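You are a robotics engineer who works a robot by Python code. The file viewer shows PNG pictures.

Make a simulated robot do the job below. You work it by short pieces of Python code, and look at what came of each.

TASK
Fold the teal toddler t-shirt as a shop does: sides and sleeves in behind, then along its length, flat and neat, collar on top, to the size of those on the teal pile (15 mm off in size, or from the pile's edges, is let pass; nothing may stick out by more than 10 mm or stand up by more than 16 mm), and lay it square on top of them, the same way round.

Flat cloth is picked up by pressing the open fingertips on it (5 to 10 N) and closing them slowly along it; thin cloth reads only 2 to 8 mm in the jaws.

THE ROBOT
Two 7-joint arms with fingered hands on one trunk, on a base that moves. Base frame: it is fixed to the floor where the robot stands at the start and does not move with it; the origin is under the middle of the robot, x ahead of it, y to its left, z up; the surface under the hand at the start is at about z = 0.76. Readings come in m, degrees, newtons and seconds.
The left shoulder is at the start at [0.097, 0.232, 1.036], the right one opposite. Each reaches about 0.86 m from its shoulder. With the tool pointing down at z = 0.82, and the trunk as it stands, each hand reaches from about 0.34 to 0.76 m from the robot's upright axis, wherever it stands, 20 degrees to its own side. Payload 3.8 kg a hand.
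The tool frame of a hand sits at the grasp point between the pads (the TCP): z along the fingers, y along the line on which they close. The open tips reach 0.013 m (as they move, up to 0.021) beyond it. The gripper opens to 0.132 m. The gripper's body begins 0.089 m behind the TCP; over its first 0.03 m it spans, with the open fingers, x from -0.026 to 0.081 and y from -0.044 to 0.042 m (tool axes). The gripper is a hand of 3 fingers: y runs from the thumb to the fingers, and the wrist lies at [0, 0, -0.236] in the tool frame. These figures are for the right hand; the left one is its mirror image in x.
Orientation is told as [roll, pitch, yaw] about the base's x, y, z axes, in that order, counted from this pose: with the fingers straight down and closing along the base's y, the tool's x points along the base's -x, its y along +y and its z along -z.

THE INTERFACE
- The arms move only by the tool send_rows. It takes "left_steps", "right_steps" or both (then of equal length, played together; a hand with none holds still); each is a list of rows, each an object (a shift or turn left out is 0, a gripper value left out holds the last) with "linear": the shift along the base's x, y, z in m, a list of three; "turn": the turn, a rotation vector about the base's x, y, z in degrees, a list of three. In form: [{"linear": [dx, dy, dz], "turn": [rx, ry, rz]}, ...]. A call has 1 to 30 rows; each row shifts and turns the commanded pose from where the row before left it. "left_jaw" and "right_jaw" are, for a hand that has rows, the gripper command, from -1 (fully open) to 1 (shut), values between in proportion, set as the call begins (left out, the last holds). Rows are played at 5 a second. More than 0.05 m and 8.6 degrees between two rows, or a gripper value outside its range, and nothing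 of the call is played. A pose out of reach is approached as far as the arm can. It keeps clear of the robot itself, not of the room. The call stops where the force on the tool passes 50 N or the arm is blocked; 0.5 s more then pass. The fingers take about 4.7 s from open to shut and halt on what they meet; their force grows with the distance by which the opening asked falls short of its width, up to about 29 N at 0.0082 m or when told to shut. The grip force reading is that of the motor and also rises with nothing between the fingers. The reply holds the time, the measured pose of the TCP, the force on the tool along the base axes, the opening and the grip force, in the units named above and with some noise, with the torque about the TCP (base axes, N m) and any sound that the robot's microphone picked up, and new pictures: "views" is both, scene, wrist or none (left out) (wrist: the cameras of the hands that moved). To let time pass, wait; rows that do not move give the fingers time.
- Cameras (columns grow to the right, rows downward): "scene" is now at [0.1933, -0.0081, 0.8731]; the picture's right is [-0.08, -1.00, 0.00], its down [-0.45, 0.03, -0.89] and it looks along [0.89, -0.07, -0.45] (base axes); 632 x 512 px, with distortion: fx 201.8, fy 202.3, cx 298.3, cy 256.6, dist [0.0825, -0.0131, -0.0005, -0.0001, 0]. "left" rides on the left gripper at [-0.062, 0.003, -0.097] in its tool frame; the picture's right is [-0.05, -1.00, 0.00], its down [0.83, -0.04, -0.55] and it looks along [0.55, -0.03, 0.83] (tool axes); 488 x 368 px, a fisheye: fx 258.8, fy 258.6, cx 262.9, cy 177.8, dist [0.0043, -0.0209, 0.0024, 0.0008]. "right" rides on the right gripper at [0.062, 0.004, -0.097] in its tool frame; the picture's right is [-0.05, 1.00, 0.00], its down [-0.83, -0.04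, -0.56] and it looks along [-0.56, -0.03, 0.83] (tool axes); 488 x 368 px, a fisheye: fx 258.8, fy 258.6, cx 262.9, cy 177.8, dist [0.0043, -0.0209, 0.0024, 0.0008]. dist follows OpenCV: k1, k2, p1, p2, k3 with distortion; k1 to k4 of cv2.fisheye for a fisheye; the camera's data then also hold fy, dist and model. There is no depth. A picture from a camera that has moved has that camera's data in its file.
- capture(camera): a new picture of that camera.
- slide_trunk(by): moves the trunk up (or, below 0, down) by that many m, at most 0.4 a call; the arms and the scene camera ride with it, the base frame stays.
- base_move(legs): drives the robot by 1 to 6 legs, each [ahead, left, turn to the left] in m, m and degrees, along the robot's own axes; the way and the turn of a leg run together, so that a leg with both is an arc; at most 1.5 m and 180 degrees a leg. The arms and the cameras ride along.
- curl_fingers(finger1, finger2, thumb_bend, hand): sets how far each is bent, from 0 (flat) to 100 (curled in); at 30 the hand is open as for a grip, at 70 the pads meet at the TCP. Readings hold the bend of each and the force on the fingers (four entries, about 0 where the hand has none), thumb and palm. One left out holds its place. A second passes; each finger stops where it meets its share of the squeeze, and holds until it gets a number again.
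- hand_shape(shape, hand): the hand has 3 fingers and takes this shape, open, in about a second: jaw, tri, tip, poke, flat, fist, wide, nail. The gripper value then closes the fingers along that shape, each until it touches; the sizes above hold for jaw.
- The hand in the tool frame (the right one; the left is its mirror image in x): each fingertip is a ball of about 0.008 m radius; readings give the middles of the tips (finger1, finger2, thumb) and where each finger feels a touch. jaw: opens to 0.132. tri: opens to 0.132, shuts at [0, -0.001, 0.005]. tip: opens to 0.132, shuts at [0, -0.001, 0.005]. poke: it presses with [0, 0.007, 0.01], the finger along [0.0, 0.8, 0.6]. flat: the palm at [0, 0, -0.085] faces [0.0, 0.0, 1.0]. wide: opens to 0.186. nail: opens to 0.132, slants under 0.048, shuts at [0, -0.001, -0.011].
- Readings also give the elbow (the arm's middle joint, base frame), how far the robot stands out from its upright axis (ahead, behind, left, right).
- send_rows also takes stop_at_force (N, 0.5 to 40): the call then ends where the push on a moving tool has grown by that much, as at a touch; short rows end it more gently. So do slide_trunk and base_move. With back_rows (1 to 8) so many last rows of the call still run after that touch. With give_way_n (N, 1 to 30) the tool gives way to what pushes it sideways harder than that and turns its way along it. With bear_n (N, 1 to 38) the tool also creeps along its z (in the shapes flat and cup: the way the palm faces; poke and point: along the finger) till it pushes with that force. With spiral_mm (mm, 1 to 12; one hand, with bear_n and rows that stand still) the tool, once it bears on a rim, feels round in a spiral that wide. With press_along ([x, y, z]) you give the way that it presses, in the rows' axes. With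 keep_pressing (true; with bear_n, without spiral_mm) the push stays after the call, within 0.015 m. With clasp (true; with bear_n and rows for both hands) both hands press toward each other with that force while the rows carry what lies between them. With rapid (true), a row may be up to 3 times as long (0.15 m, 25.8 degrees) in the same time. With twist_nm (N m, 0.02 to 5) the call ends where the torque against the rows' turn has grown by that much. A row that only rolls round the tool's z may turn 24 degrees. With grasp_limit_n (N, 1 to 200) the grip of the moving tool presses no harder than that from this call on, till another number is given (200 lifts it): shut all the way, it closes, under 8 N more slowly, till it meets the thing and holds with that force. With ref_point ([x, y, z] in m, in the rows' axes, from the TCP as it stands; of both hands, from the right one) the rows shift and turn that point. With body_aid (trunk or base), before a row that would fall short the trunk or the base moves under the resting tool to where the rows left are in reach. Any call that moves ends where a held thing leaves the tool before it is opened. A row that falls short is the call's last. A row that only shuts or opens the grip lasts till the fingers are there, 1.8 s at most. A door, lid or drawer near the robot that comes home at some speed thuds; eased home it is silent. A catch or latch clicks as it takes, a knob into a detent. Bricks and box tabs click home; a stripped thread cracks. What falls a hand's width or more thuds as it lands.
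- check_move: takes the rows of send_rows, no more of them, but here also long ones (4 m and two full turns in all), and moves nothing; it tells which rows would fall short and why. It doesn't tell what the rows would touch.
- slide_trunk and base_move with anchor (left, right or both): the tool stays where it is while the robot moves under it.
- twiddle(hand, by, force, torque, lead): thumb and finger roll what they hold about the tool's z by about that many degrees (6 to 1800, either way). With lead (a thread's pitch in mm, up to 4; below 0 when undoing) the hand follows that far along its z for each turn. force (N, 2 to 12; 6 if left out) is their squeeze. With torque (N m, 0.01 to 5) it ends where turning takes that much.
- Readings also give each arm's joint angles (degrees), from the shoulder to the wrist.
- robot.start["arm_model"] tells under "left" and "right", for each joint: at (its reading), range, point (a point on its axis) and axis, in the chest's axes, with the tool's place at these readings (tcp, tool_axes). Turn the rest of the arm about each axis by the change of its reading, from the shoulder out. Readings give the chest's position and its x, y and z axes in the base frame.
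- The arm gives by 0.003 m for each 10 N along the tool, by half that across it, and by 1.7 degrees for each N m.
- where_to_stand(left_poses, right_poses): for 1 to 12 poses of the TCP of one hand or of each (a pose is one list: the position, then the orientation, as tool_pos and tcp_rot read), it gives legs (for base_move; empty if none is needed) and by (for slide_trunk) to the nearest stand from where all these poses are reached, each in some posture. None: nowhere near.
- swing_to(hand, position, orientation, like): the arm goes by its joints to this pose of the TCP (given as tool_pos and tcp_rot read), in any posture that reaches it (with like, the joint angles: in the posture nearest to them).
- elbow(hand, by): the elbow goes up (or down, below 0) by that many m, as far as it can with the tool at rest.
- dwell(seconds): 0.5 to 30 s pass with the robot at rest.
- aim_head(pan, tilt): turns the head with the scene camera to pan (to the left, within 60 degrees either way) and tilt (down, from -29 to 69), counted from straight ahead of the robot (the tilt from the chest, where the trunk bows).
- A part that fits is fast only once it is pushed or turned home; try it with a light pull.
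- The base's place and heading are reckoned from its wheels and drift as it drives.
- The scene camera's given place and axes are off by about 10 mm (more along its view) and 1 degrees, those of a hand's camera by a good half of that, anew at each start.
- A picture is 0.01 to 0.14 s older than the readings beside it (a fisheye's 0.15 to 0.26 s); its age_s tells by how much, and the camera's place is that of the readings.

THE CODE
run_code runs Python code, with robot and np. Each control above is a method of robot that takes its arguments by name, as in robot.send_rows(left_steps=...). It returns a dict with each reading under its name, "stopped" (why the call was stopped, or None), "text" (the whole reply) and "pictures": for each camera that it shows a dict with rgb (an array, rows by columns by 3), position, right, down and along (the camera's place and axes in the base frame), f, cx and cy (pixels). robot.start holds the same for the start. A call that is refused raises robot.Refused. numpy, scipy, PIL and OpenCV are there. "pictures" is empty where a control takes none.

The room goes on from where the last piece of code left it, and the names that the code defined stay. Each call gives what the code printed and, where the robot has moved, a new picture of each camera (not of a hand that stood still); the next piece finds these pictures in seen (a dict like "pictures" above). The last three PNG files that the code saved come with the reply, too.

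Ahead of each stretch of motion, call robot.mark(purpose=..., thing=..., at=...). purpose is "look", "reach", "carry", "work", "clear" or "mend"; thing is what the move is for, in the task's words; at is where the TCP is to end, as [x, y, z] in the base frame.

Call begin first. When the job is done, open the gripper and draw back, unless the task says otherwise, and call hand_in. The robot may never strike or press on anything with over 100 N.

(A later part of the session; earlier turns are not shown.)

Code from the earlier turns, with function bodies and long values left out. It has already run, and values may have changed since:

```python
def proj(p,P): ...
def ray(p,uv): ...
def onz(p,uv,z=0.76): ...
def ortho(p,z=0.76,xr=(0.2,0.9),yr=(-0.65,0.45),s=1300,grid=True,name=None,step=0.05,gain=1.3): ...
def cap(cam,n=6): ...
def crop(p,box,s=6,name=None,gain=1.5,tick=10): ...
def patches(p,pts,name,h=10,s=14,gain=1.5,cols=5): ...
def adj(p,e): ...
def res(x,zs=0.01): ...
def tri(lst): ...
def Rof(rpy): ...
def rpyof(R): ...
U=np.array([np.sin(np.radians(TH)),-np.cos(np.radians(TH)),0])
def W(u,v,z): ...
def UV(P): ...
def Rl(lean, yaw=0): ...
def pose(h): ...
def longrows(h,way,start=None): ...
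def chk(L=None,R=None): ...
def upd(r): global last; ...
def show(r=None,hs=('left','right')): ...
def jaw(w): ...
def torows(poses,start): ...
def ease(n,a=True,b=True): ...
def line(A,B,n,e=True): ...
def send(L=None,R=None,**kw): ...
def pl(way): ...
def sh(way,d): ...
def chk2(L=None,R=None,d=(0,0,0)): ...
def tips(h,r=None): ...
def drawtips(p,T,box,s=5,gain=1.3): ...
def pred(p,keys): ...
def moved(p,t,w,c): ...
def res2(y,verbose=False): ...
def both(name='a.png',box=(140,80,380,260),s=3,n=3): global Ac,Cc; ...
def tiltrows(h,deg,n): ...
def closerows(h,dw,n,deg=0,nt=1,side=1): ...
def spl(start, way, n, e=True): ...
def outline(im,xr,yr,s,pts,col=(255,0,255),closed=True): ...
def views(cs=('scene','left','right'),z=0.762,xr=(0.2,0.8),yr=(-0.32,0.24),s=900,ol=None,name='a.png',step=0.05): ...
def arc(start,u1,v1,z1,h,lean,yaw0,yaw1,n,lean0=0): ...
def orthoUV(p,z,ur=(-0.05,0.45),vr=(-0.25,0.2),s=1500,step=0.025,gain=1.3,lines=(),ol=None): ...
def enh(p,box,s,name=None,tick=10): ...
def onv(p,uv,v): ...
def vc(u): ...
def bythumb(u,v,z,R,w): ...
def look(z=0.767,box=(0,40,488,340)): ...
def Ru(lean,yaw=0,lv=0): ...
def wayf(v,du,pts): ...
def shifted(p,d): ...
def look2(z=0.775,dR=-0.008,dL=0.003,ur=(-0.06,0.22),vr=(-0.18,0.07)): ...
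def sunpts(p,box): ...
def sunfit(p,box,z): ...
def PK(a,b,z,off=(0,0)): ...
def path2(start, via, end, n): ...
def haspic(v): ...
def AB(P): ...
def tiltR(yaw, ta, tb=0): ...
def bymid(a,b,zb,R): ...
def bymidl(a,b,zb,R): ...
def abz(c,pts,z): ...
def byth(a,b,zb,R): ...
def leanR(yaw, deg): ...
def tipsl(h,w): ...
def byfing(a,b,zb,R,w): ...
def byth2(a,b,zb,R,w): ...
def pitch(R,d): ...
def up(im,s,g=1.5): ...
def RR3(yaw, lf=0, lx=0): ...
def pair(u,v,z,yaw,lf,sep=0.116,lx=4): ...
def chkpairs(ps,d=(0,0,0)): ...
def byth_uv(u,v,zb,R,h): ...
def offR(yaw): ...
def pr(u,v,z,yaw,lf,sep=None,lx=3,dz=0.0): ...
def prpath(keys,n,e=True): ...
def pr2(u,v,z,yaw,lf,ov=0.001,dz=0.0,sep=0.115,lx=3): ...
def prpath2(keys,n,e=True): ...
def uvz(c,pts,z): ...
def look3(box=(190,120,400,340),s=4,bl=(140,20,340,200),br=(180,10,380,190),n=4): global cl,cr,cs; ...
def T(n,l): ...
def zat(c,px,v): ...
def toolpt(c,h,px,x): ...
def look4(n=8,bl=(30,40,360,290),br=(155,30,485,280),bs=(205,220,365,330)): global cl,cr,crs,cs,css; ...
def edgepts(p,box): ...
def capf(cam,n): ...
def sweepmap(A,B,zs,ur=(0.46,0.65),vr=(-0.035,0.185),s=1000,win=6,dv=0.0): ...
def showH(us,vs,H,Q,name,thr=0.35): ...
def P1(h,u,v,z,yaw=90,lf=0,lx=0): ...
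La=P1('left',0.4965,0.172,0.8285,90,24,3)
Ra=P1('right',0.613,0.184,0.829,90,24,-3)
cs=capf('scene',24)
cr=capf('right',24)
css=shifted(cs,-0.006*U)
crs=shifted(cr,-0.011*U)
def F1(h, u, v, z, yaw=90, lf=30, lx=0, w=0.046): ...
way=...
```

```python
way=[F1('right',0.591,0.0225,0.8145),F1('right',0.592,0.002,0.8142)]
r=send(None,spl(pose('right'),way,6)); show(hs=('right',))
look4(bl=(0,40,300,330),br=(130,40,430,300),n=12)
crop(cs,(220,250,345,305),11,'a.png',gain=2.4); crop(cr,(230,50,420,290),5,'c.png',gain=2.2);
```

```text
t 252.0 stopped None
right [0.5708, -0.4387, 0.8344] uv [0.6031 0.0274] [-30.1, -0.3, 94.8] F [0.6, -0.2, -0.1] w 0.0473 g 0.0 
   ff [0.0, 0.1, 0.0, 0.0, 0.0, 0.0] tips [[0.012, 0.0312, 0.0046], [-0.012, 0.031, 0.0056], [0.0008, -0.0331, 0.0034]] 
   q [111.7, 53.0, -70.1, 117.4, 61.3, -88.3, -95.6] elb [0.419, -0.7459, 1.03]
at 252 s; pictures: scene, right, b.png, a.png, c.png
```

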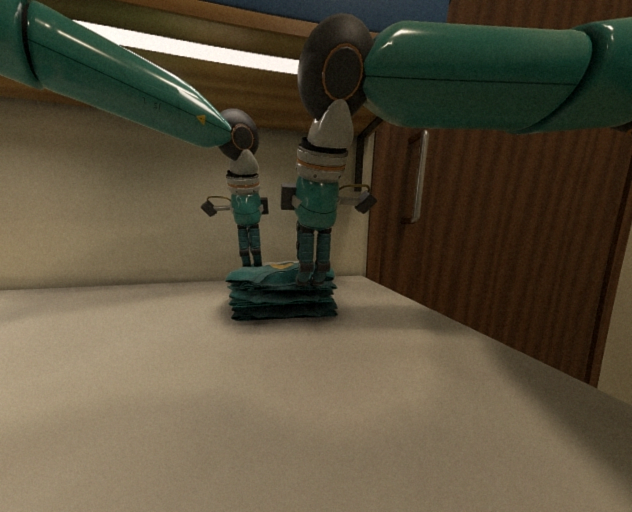

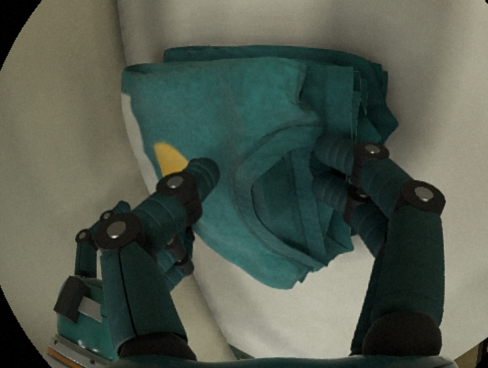

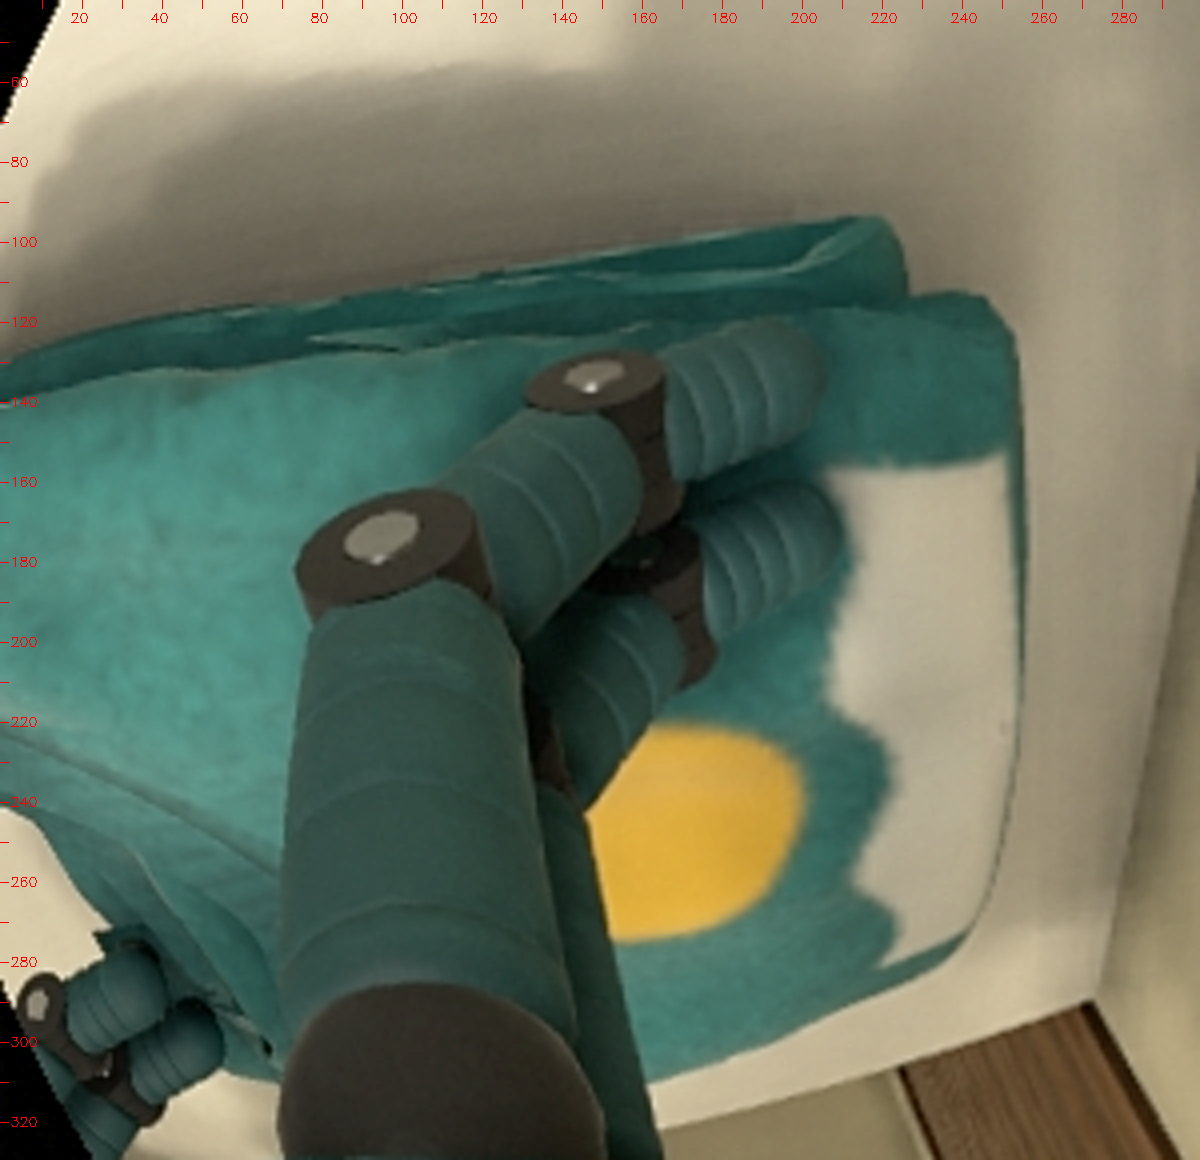

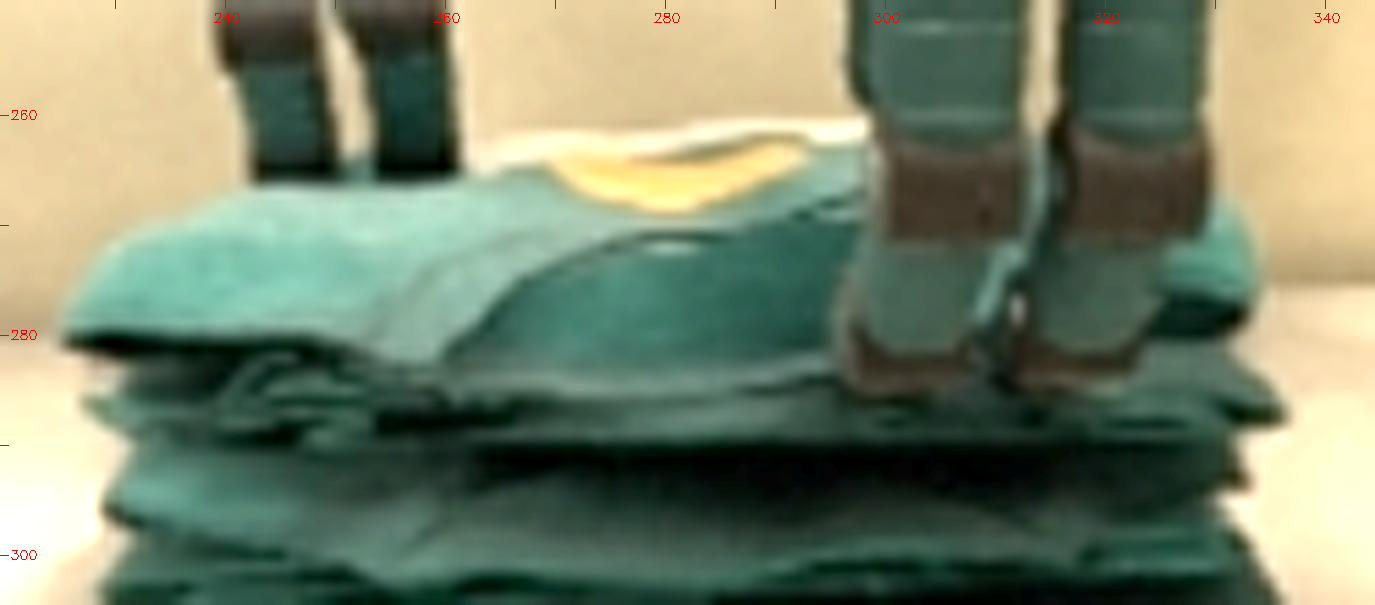

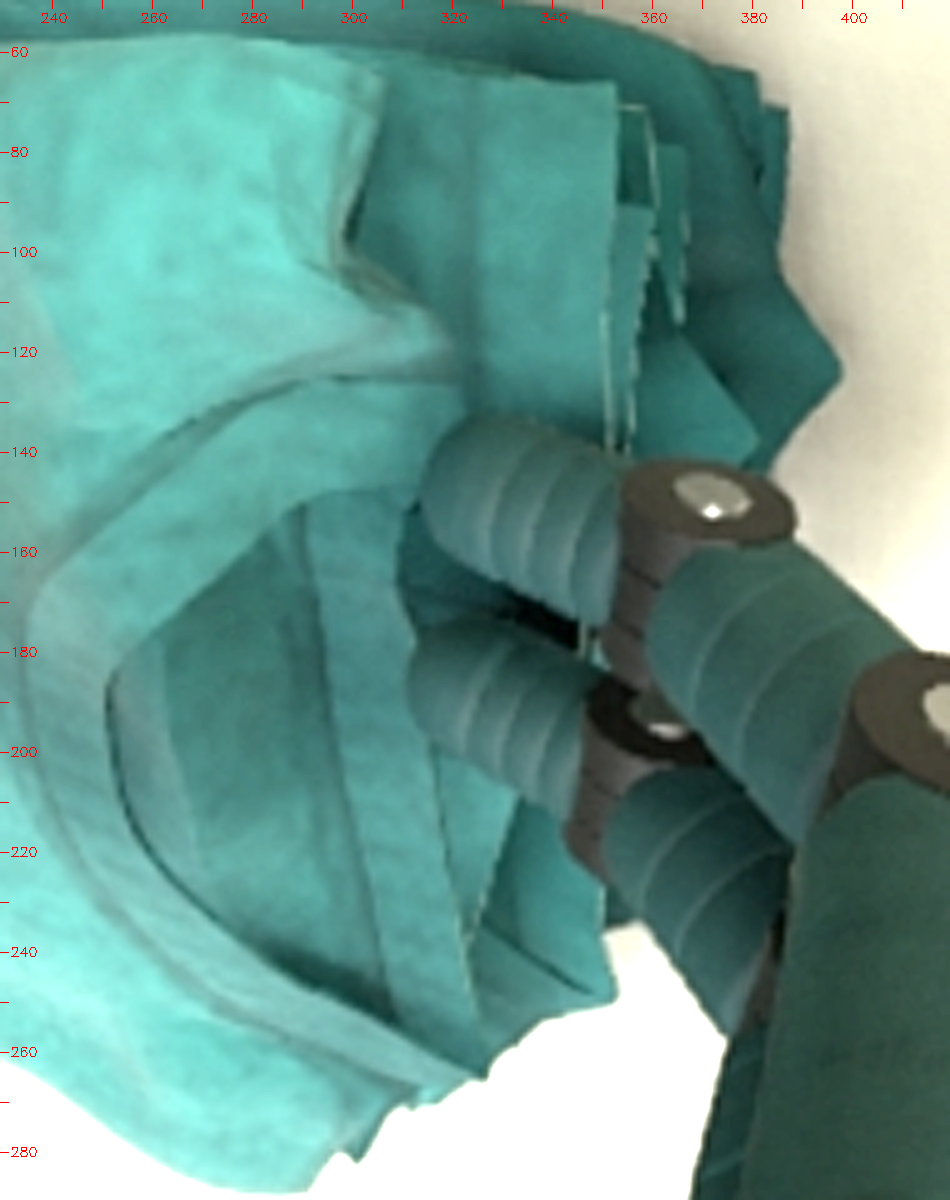

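```python
Lw=[P1('left',0.497,0.170,0.852,90,24,3),P1('left',0.497,0.140,0.867,90,25,3),P1('left',0.497,0.088,0.872,90,25,3)]
Rw=[P1('right',0.594,0.026,0.856,90,29,-1),P1('right',0.605,0.048,0.872,90,27,-2),P1('right',0.615,0.088,0.872,90,25,-3)]
robot.mark(purpose='work',thing='teal t-shirt',at=[float(a) for a in Rw[-1][0]])
r=send(spl(pose('left'),Lw,8),spl(pose('right'),Rw,8)); show()
cs=capf('scene',16); cl=capf('left',16); cr=capf('right',16); css=shifted(cs,-0.006*U); crs=shifted(cr,-0.011*U)
crop(cs,(215,245,350,325),10,'a.png',gain=2.2); crop(cl,(30,50,350,290),4,'b.png',gain=1.6); crop(cr,(170,40,488,290),4,'c.png',gain=1.7);
```

```text
t 254.1 stopped None
left [0.622, -0.3265, 0.8683] uv [0.4956 0.0878] [-24.9, 2.8, 94.8] F [-0.1, 0.8, -0.5] w 0.0462 g 0.0 
   ff [0.0, 0.1, 0.1, 0.0, 0.1, 0.1] tips [[-0.0121, 0.031, 0.005], [0.0112, 0.0317, 0.0064], [-0.0006, -0.0325, 0.004]] 
   q [131.7, 53.7, -89.4, 101.8, -100.0, 75.0, 85.3] elb [0.416, -0.0469, 1.1211]
right [0.634, -0.4565, 0.8717] uv [0.6261 0.0889] [-24.8, -2.9, 94.7] F [0.0, 0.1, -0.1] w 0.0473 g 0.1 
   ff [0.0, 0.0, 0.0, 0.1, 0.0, 0.0] tips [[0.012, 0.0312, 0.0046], [-0.012, 0.031, 0.0056], [0.0008, -0.0331, 0.0034]] 
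   q [114.9, 54.1, -66.6, 100.3, 72.6, -84.5, -112.1] elb [0.418, -0.7481, 1.0489]
at 254 s; pictures: scene, right, left, a.png, b.png, c.png
```

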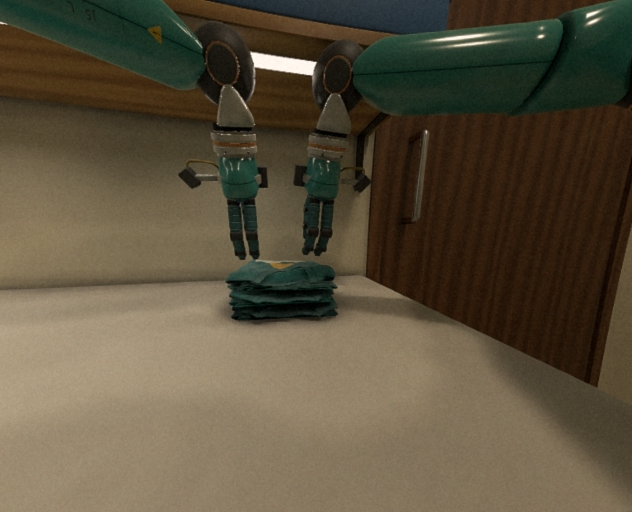

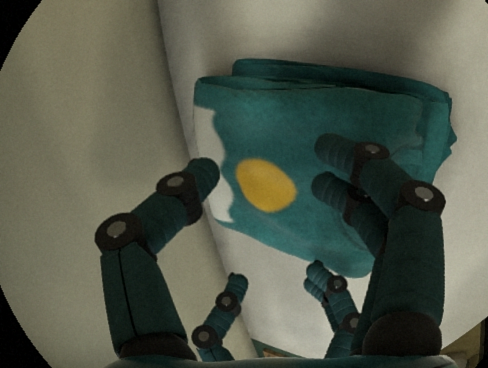

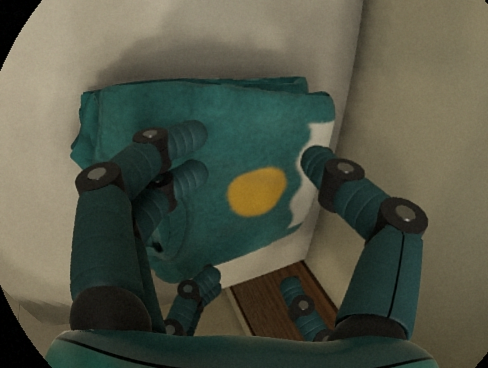

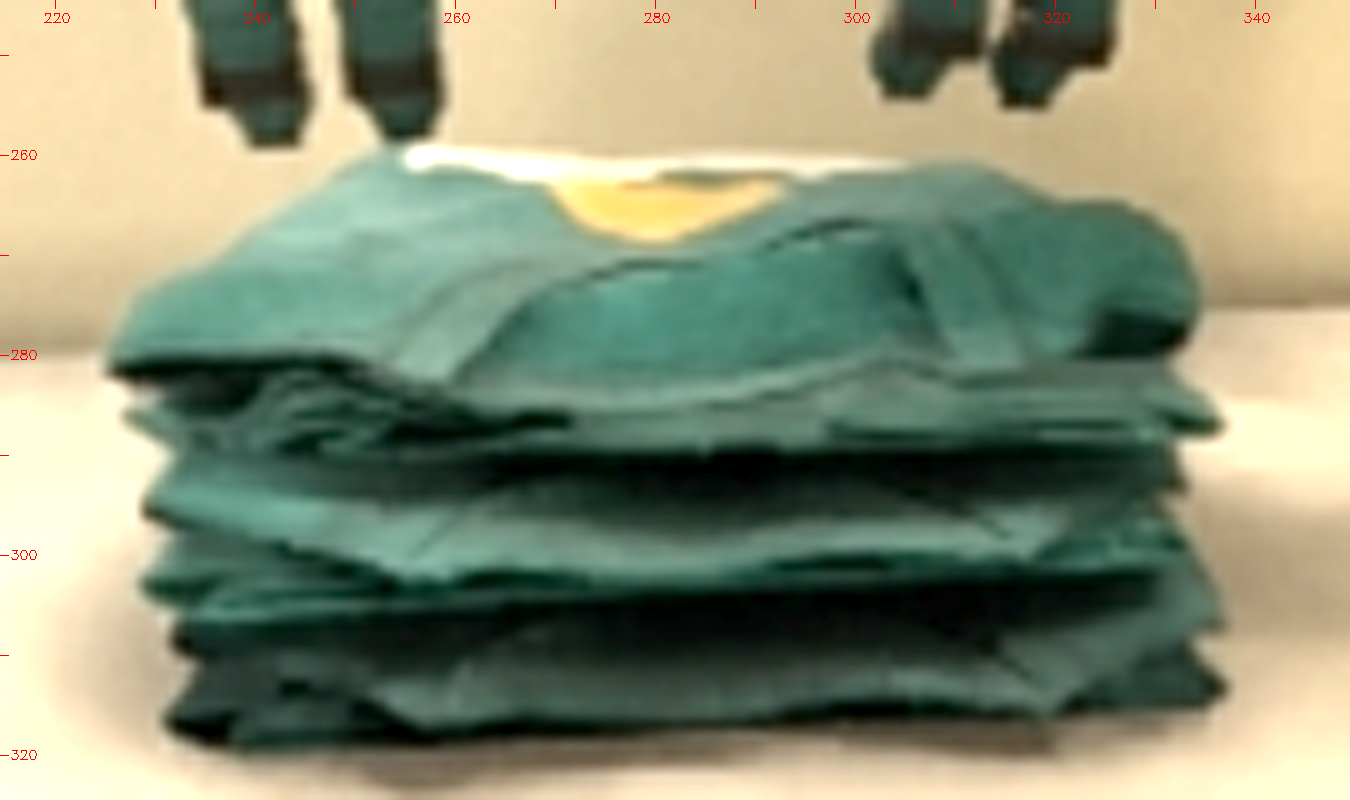

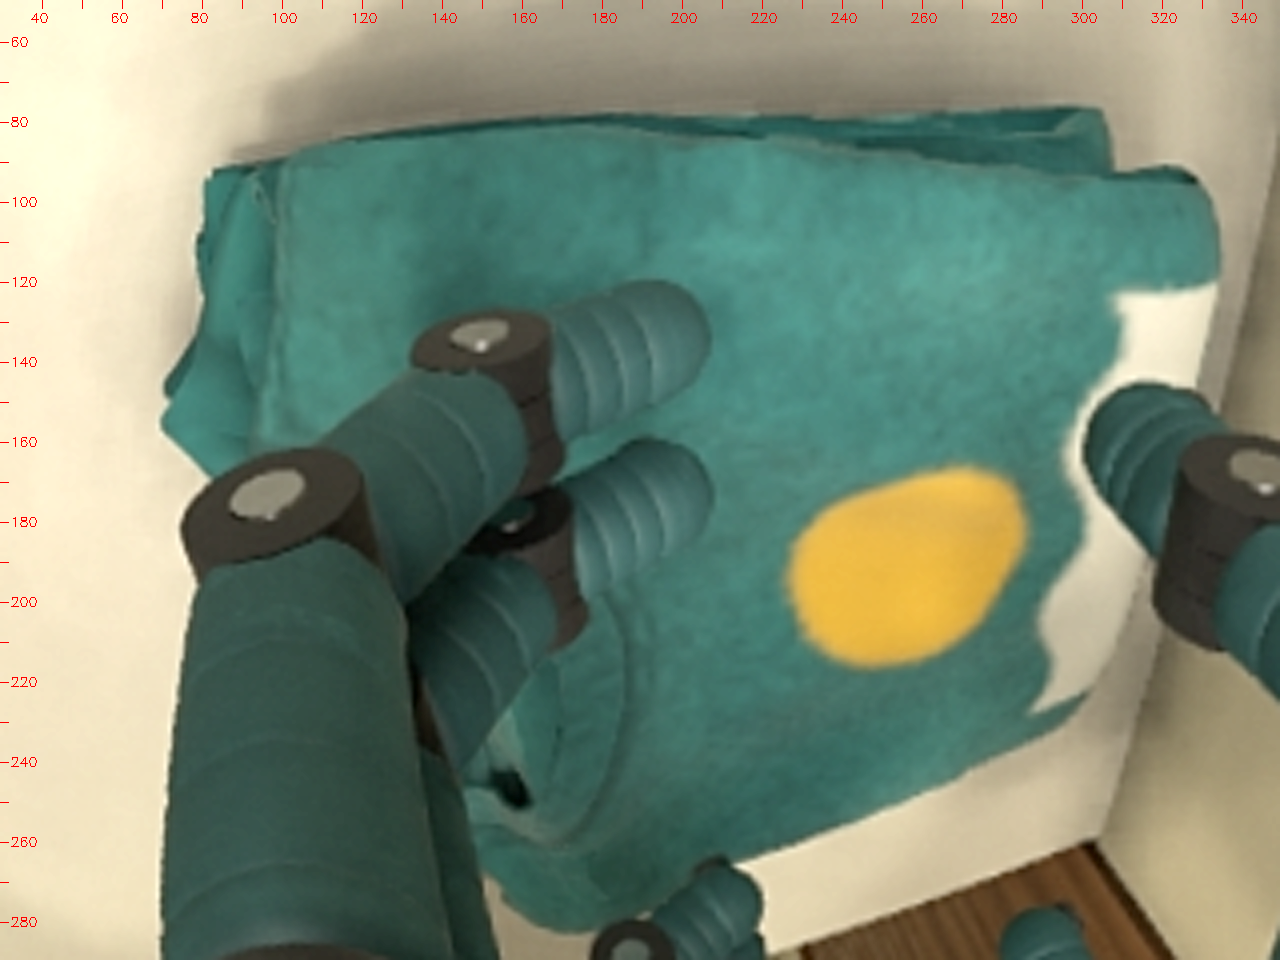

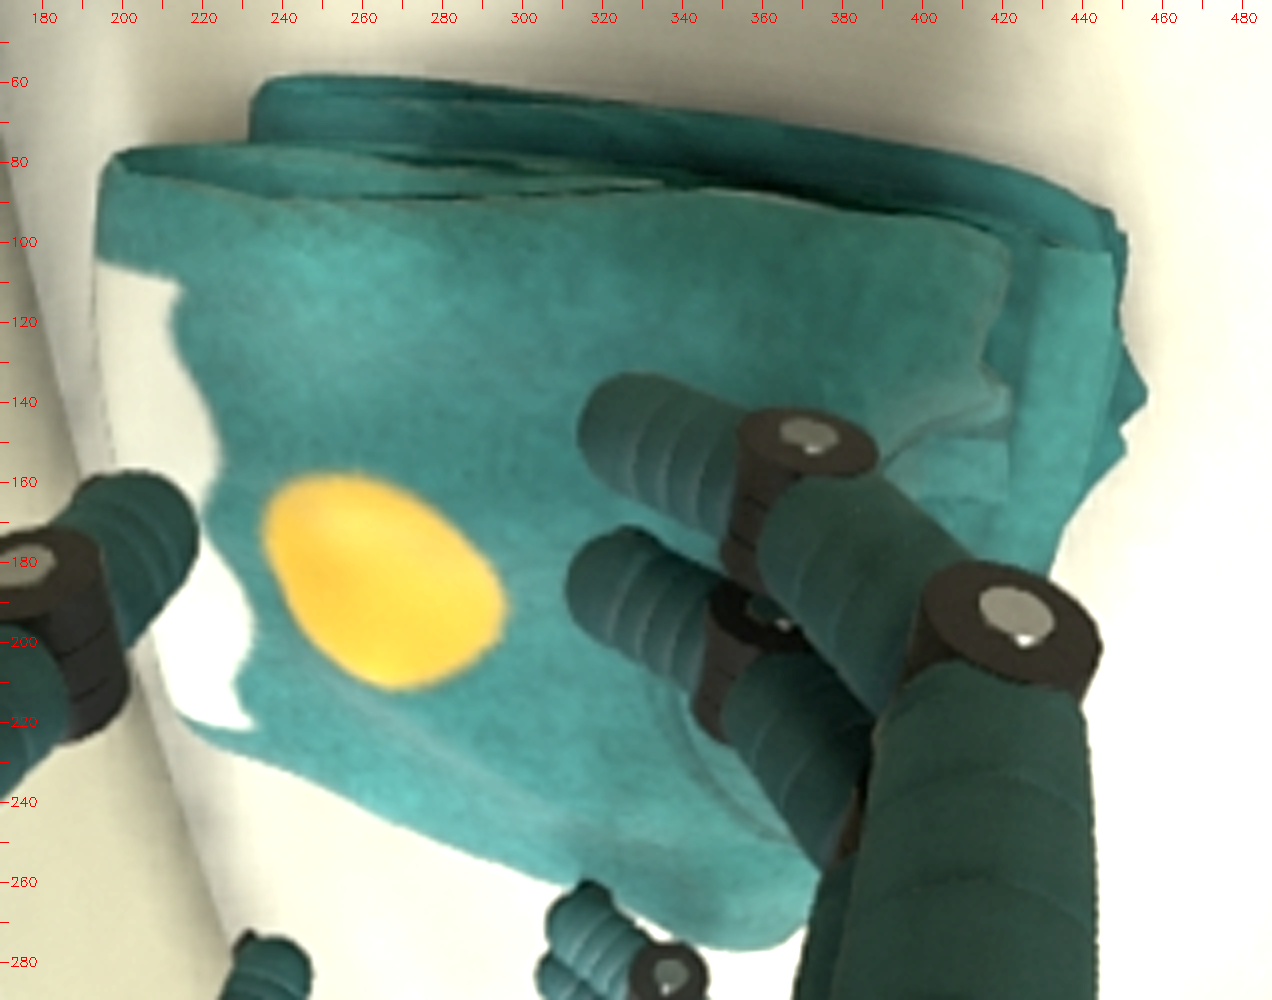

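```python
T('tipR',[(css,(313,282)),(crs,(421,165))]); T('shR',[(css,(333,279)),(crs,(421,102))]); T('shL',[(css,(225,282)),(cl,(101,89))])
T('sun near',[(cl,(226.5,194)),(crs,(296.5,191))])
print('fold',uvz(cl,[(333,105),(330,135)],0.815),uvz(crs,[(195,83),(193,130),(200,190)],0.812))
Lw=[F1('left',0.495,0.060,0.845,90,26,3),F1('left',0.495,0.052,0.832,90,26,3),F1('left',0.495,0.044,0.820,90,26,3)]
Rw=[F1('right',0.613,0.020,0.848,90,28,-1),F1('right',0.612,0.014,0.834,90,30,0),F1('right',0.612,0.031,0.8135,90,30,0)]
robot.mark(purpose='work',thing='teal t-shirt',at=[float(a) for a in Rw[-1][0]])
r=send(spl(pose('left'),Lw,10),spl(pose('right'),Rw,10)); show()
look4(bl=(60,40,380,300),br=(130,30,450,300),n=12)
crop(cs,(215,245,350,325),10,'a.png',gain=2.2);
```

```text
tipR [0.6018 0.0049] 0.8112 [[-0.5, -0.3], [0.7, -1.3]]
shR [0.642  0.0156] 0.8112 [[0.8, 0.2], [-1.1, 1.9]]
shL [0.4629 0.016 ] 0.8135 [[-0.1, 0.0], [0.1, 0.3]]
sun near [0.5588 0.0918] 0.8154 [[0.5, -0.0], [0.5, 0.0]]
fold [[492.0, 181.0], [520.0, 185.0]] [[641.0, 174.0], [598.0, 186.0], [528.0, 196.0]]
t 256.5 stopped None
left [0.6039, -0.3269, 0.8388] uv [0.4945 0.0698] [-26.0, 3.0, 94.7] F [0.1, 1.1, 0.1] w 0.046 g 0.1 
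   ff [0.0, 0.0, 0.0, 0.1, 0.0, 0.0] tips [[-0.0121, 0.031, 0.005], [0.0121, 0.0308, 0.0057], [-0.0006, -0.0325, 0.004]] 
   q [129.2, 54.1, -90.7, 107.5, -105.4, 73.8, 91.5] elb [0.418, -0.0418, 1.1079]
right [0.6012, -0.4556, 0.8345] uv [0.6225 0.0563] [-30.0, 0.3, 94.9] F [-1.1, 0.2, 1.6] w 0.0475 g 0.1 
   ff [0.1, 0.1, 0.0, 0.0, 0.0, 0.0] tips [[0.012, 0.0312, 0.0046], [-0.012, 0.031, 0.0056], [0.0008, -0.0331, 0.0034]] 
   q [111.3, 54.8, -70.0, 112.5, 61.8, -85.3, -101.6] elb [0.4149, -0.756, 1.0311]
at 257 s; pictures: scene, right, left, b.png, c.png, a.png
```

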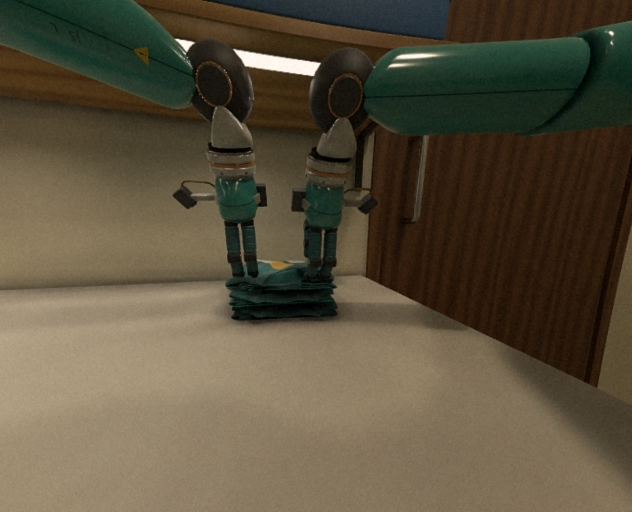

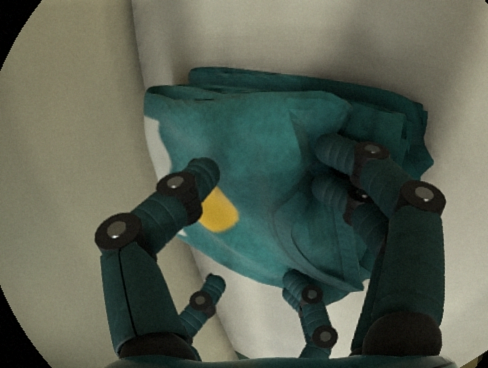

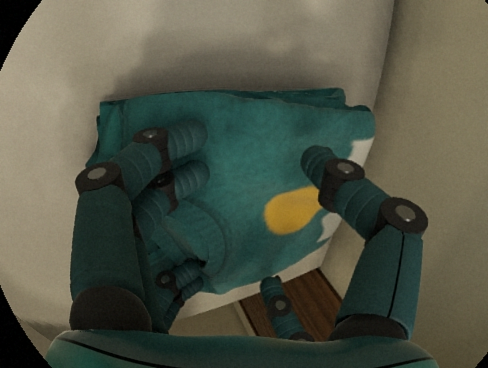

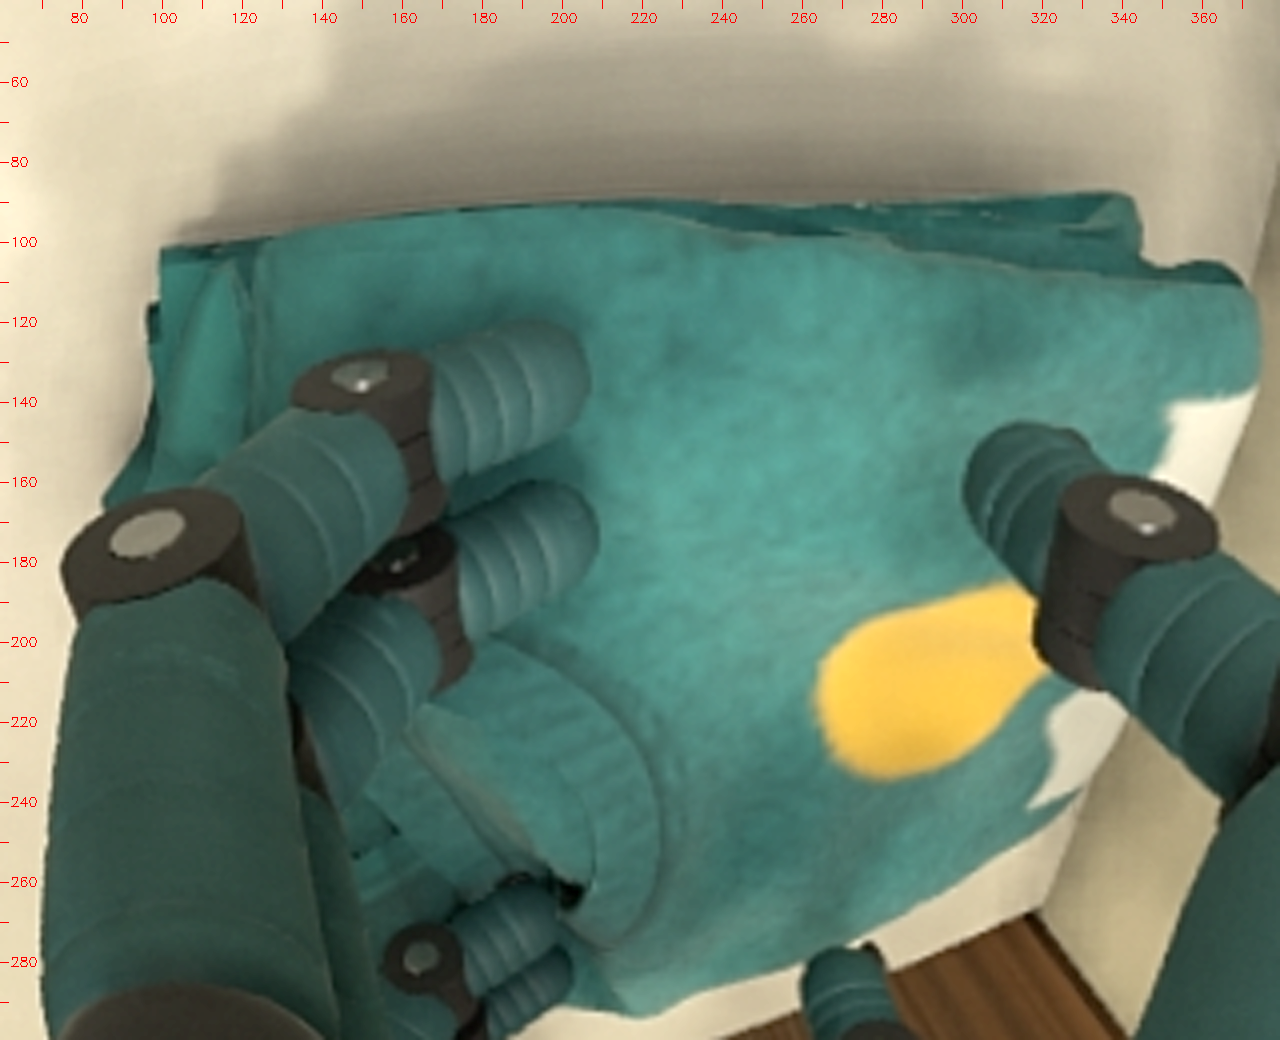

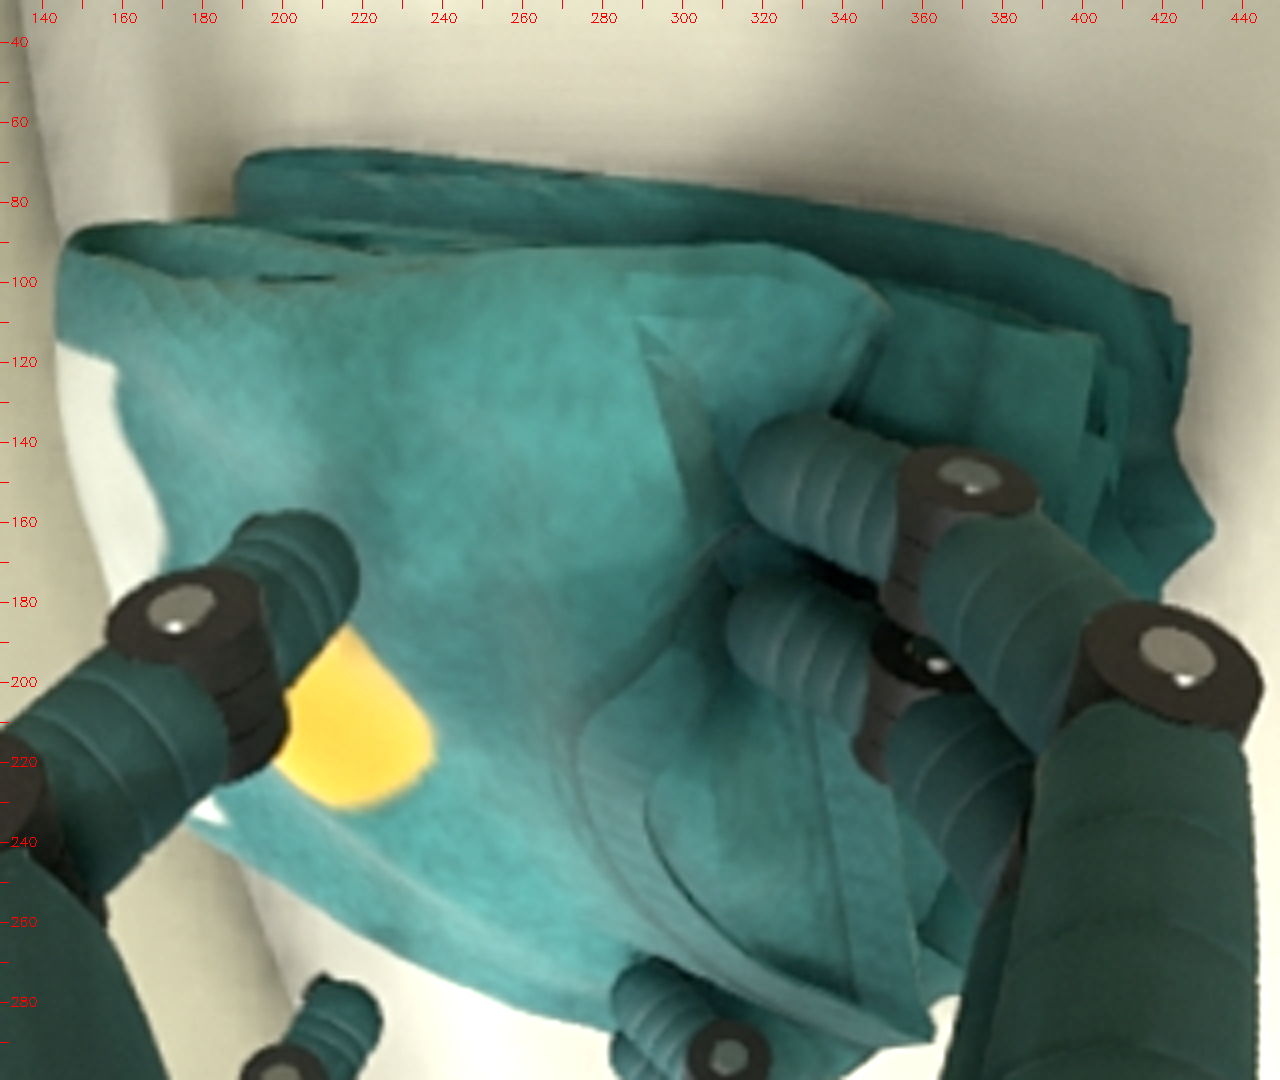

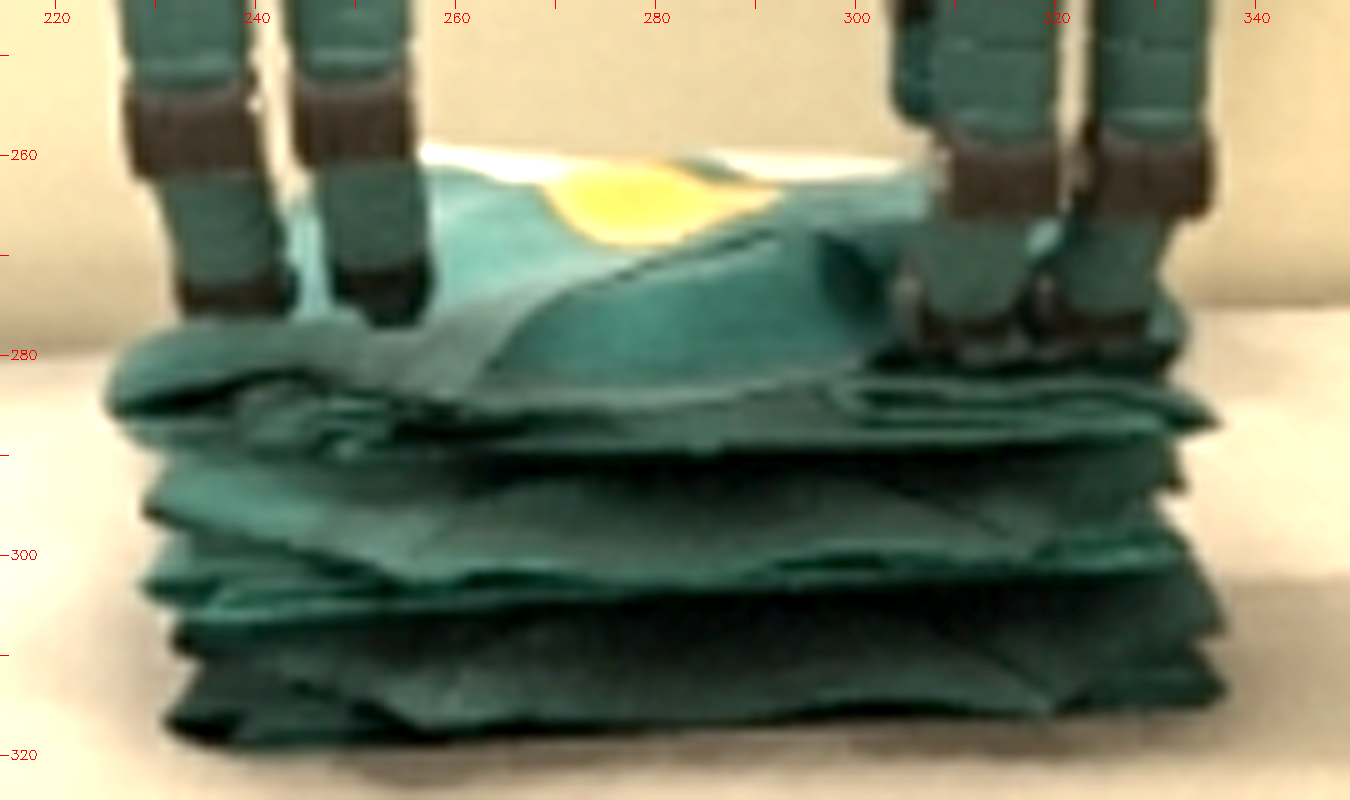

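```python
Lw=[F1('left',0.496,0.036,0.818,90,26,3)]
Rw=[F1('right',0.612,0.027,0.812,90,30,0),F1('right',0.612,0.015,0.812,90,30,0)]
r=send(spl(pose('left'),Lw,5),spl(pose('right'),Rw,5)); show()
look4(bl=(60,40,380,300),br=(130,30,450,300),n=12)
crop(cs,(215,245,350,325),10,'a.png',gain=2.2);
```

```text
t 258.1 stopped None
left [0.5963, -0.328, 0.8365] uv [0.4949 0.0621] [-26.0, 3.0, 94.7] F [0.3, 1.0, 0.7] w 0.0462 g 0.2 
   ff [0.0, 0.1, 0.1, 0.1, 0.1, 0.0] tips [[-0.0121, 0.031, 0.005], [0.0122, 0.0314, 0.0052], [-0.0006, -0.0325, 0.004]] 
   q [129.0, 54.1, -90.7, 109.1, -105.9, 74.3, 93.1] elb [0.4179, -0.0421, 1.1071]
right [0.5866, -0.4581, 0.8324] uv [0.6238 0.0416] [-30.3, -0.3, 94.8] F [1.8, 0.0, 3.3] w 0.046 g 0.1 
   ff [0.0, 0.0, 0.1, 0.0, 0.1, 0.0] tips [[0.0123, 0.0299, 0.0047], [-0.012, 0.031, 0.0056], [0.0008, -0.0331, 0.0034]] 
   q [110.5, 56.0, -69.7, 116.2, 61.2, -85.9, -99.1] elb [0.412, -0.763, 1.0289]
at 258 s; pictures: scene, right, left, b.png, c.png, a.png
```

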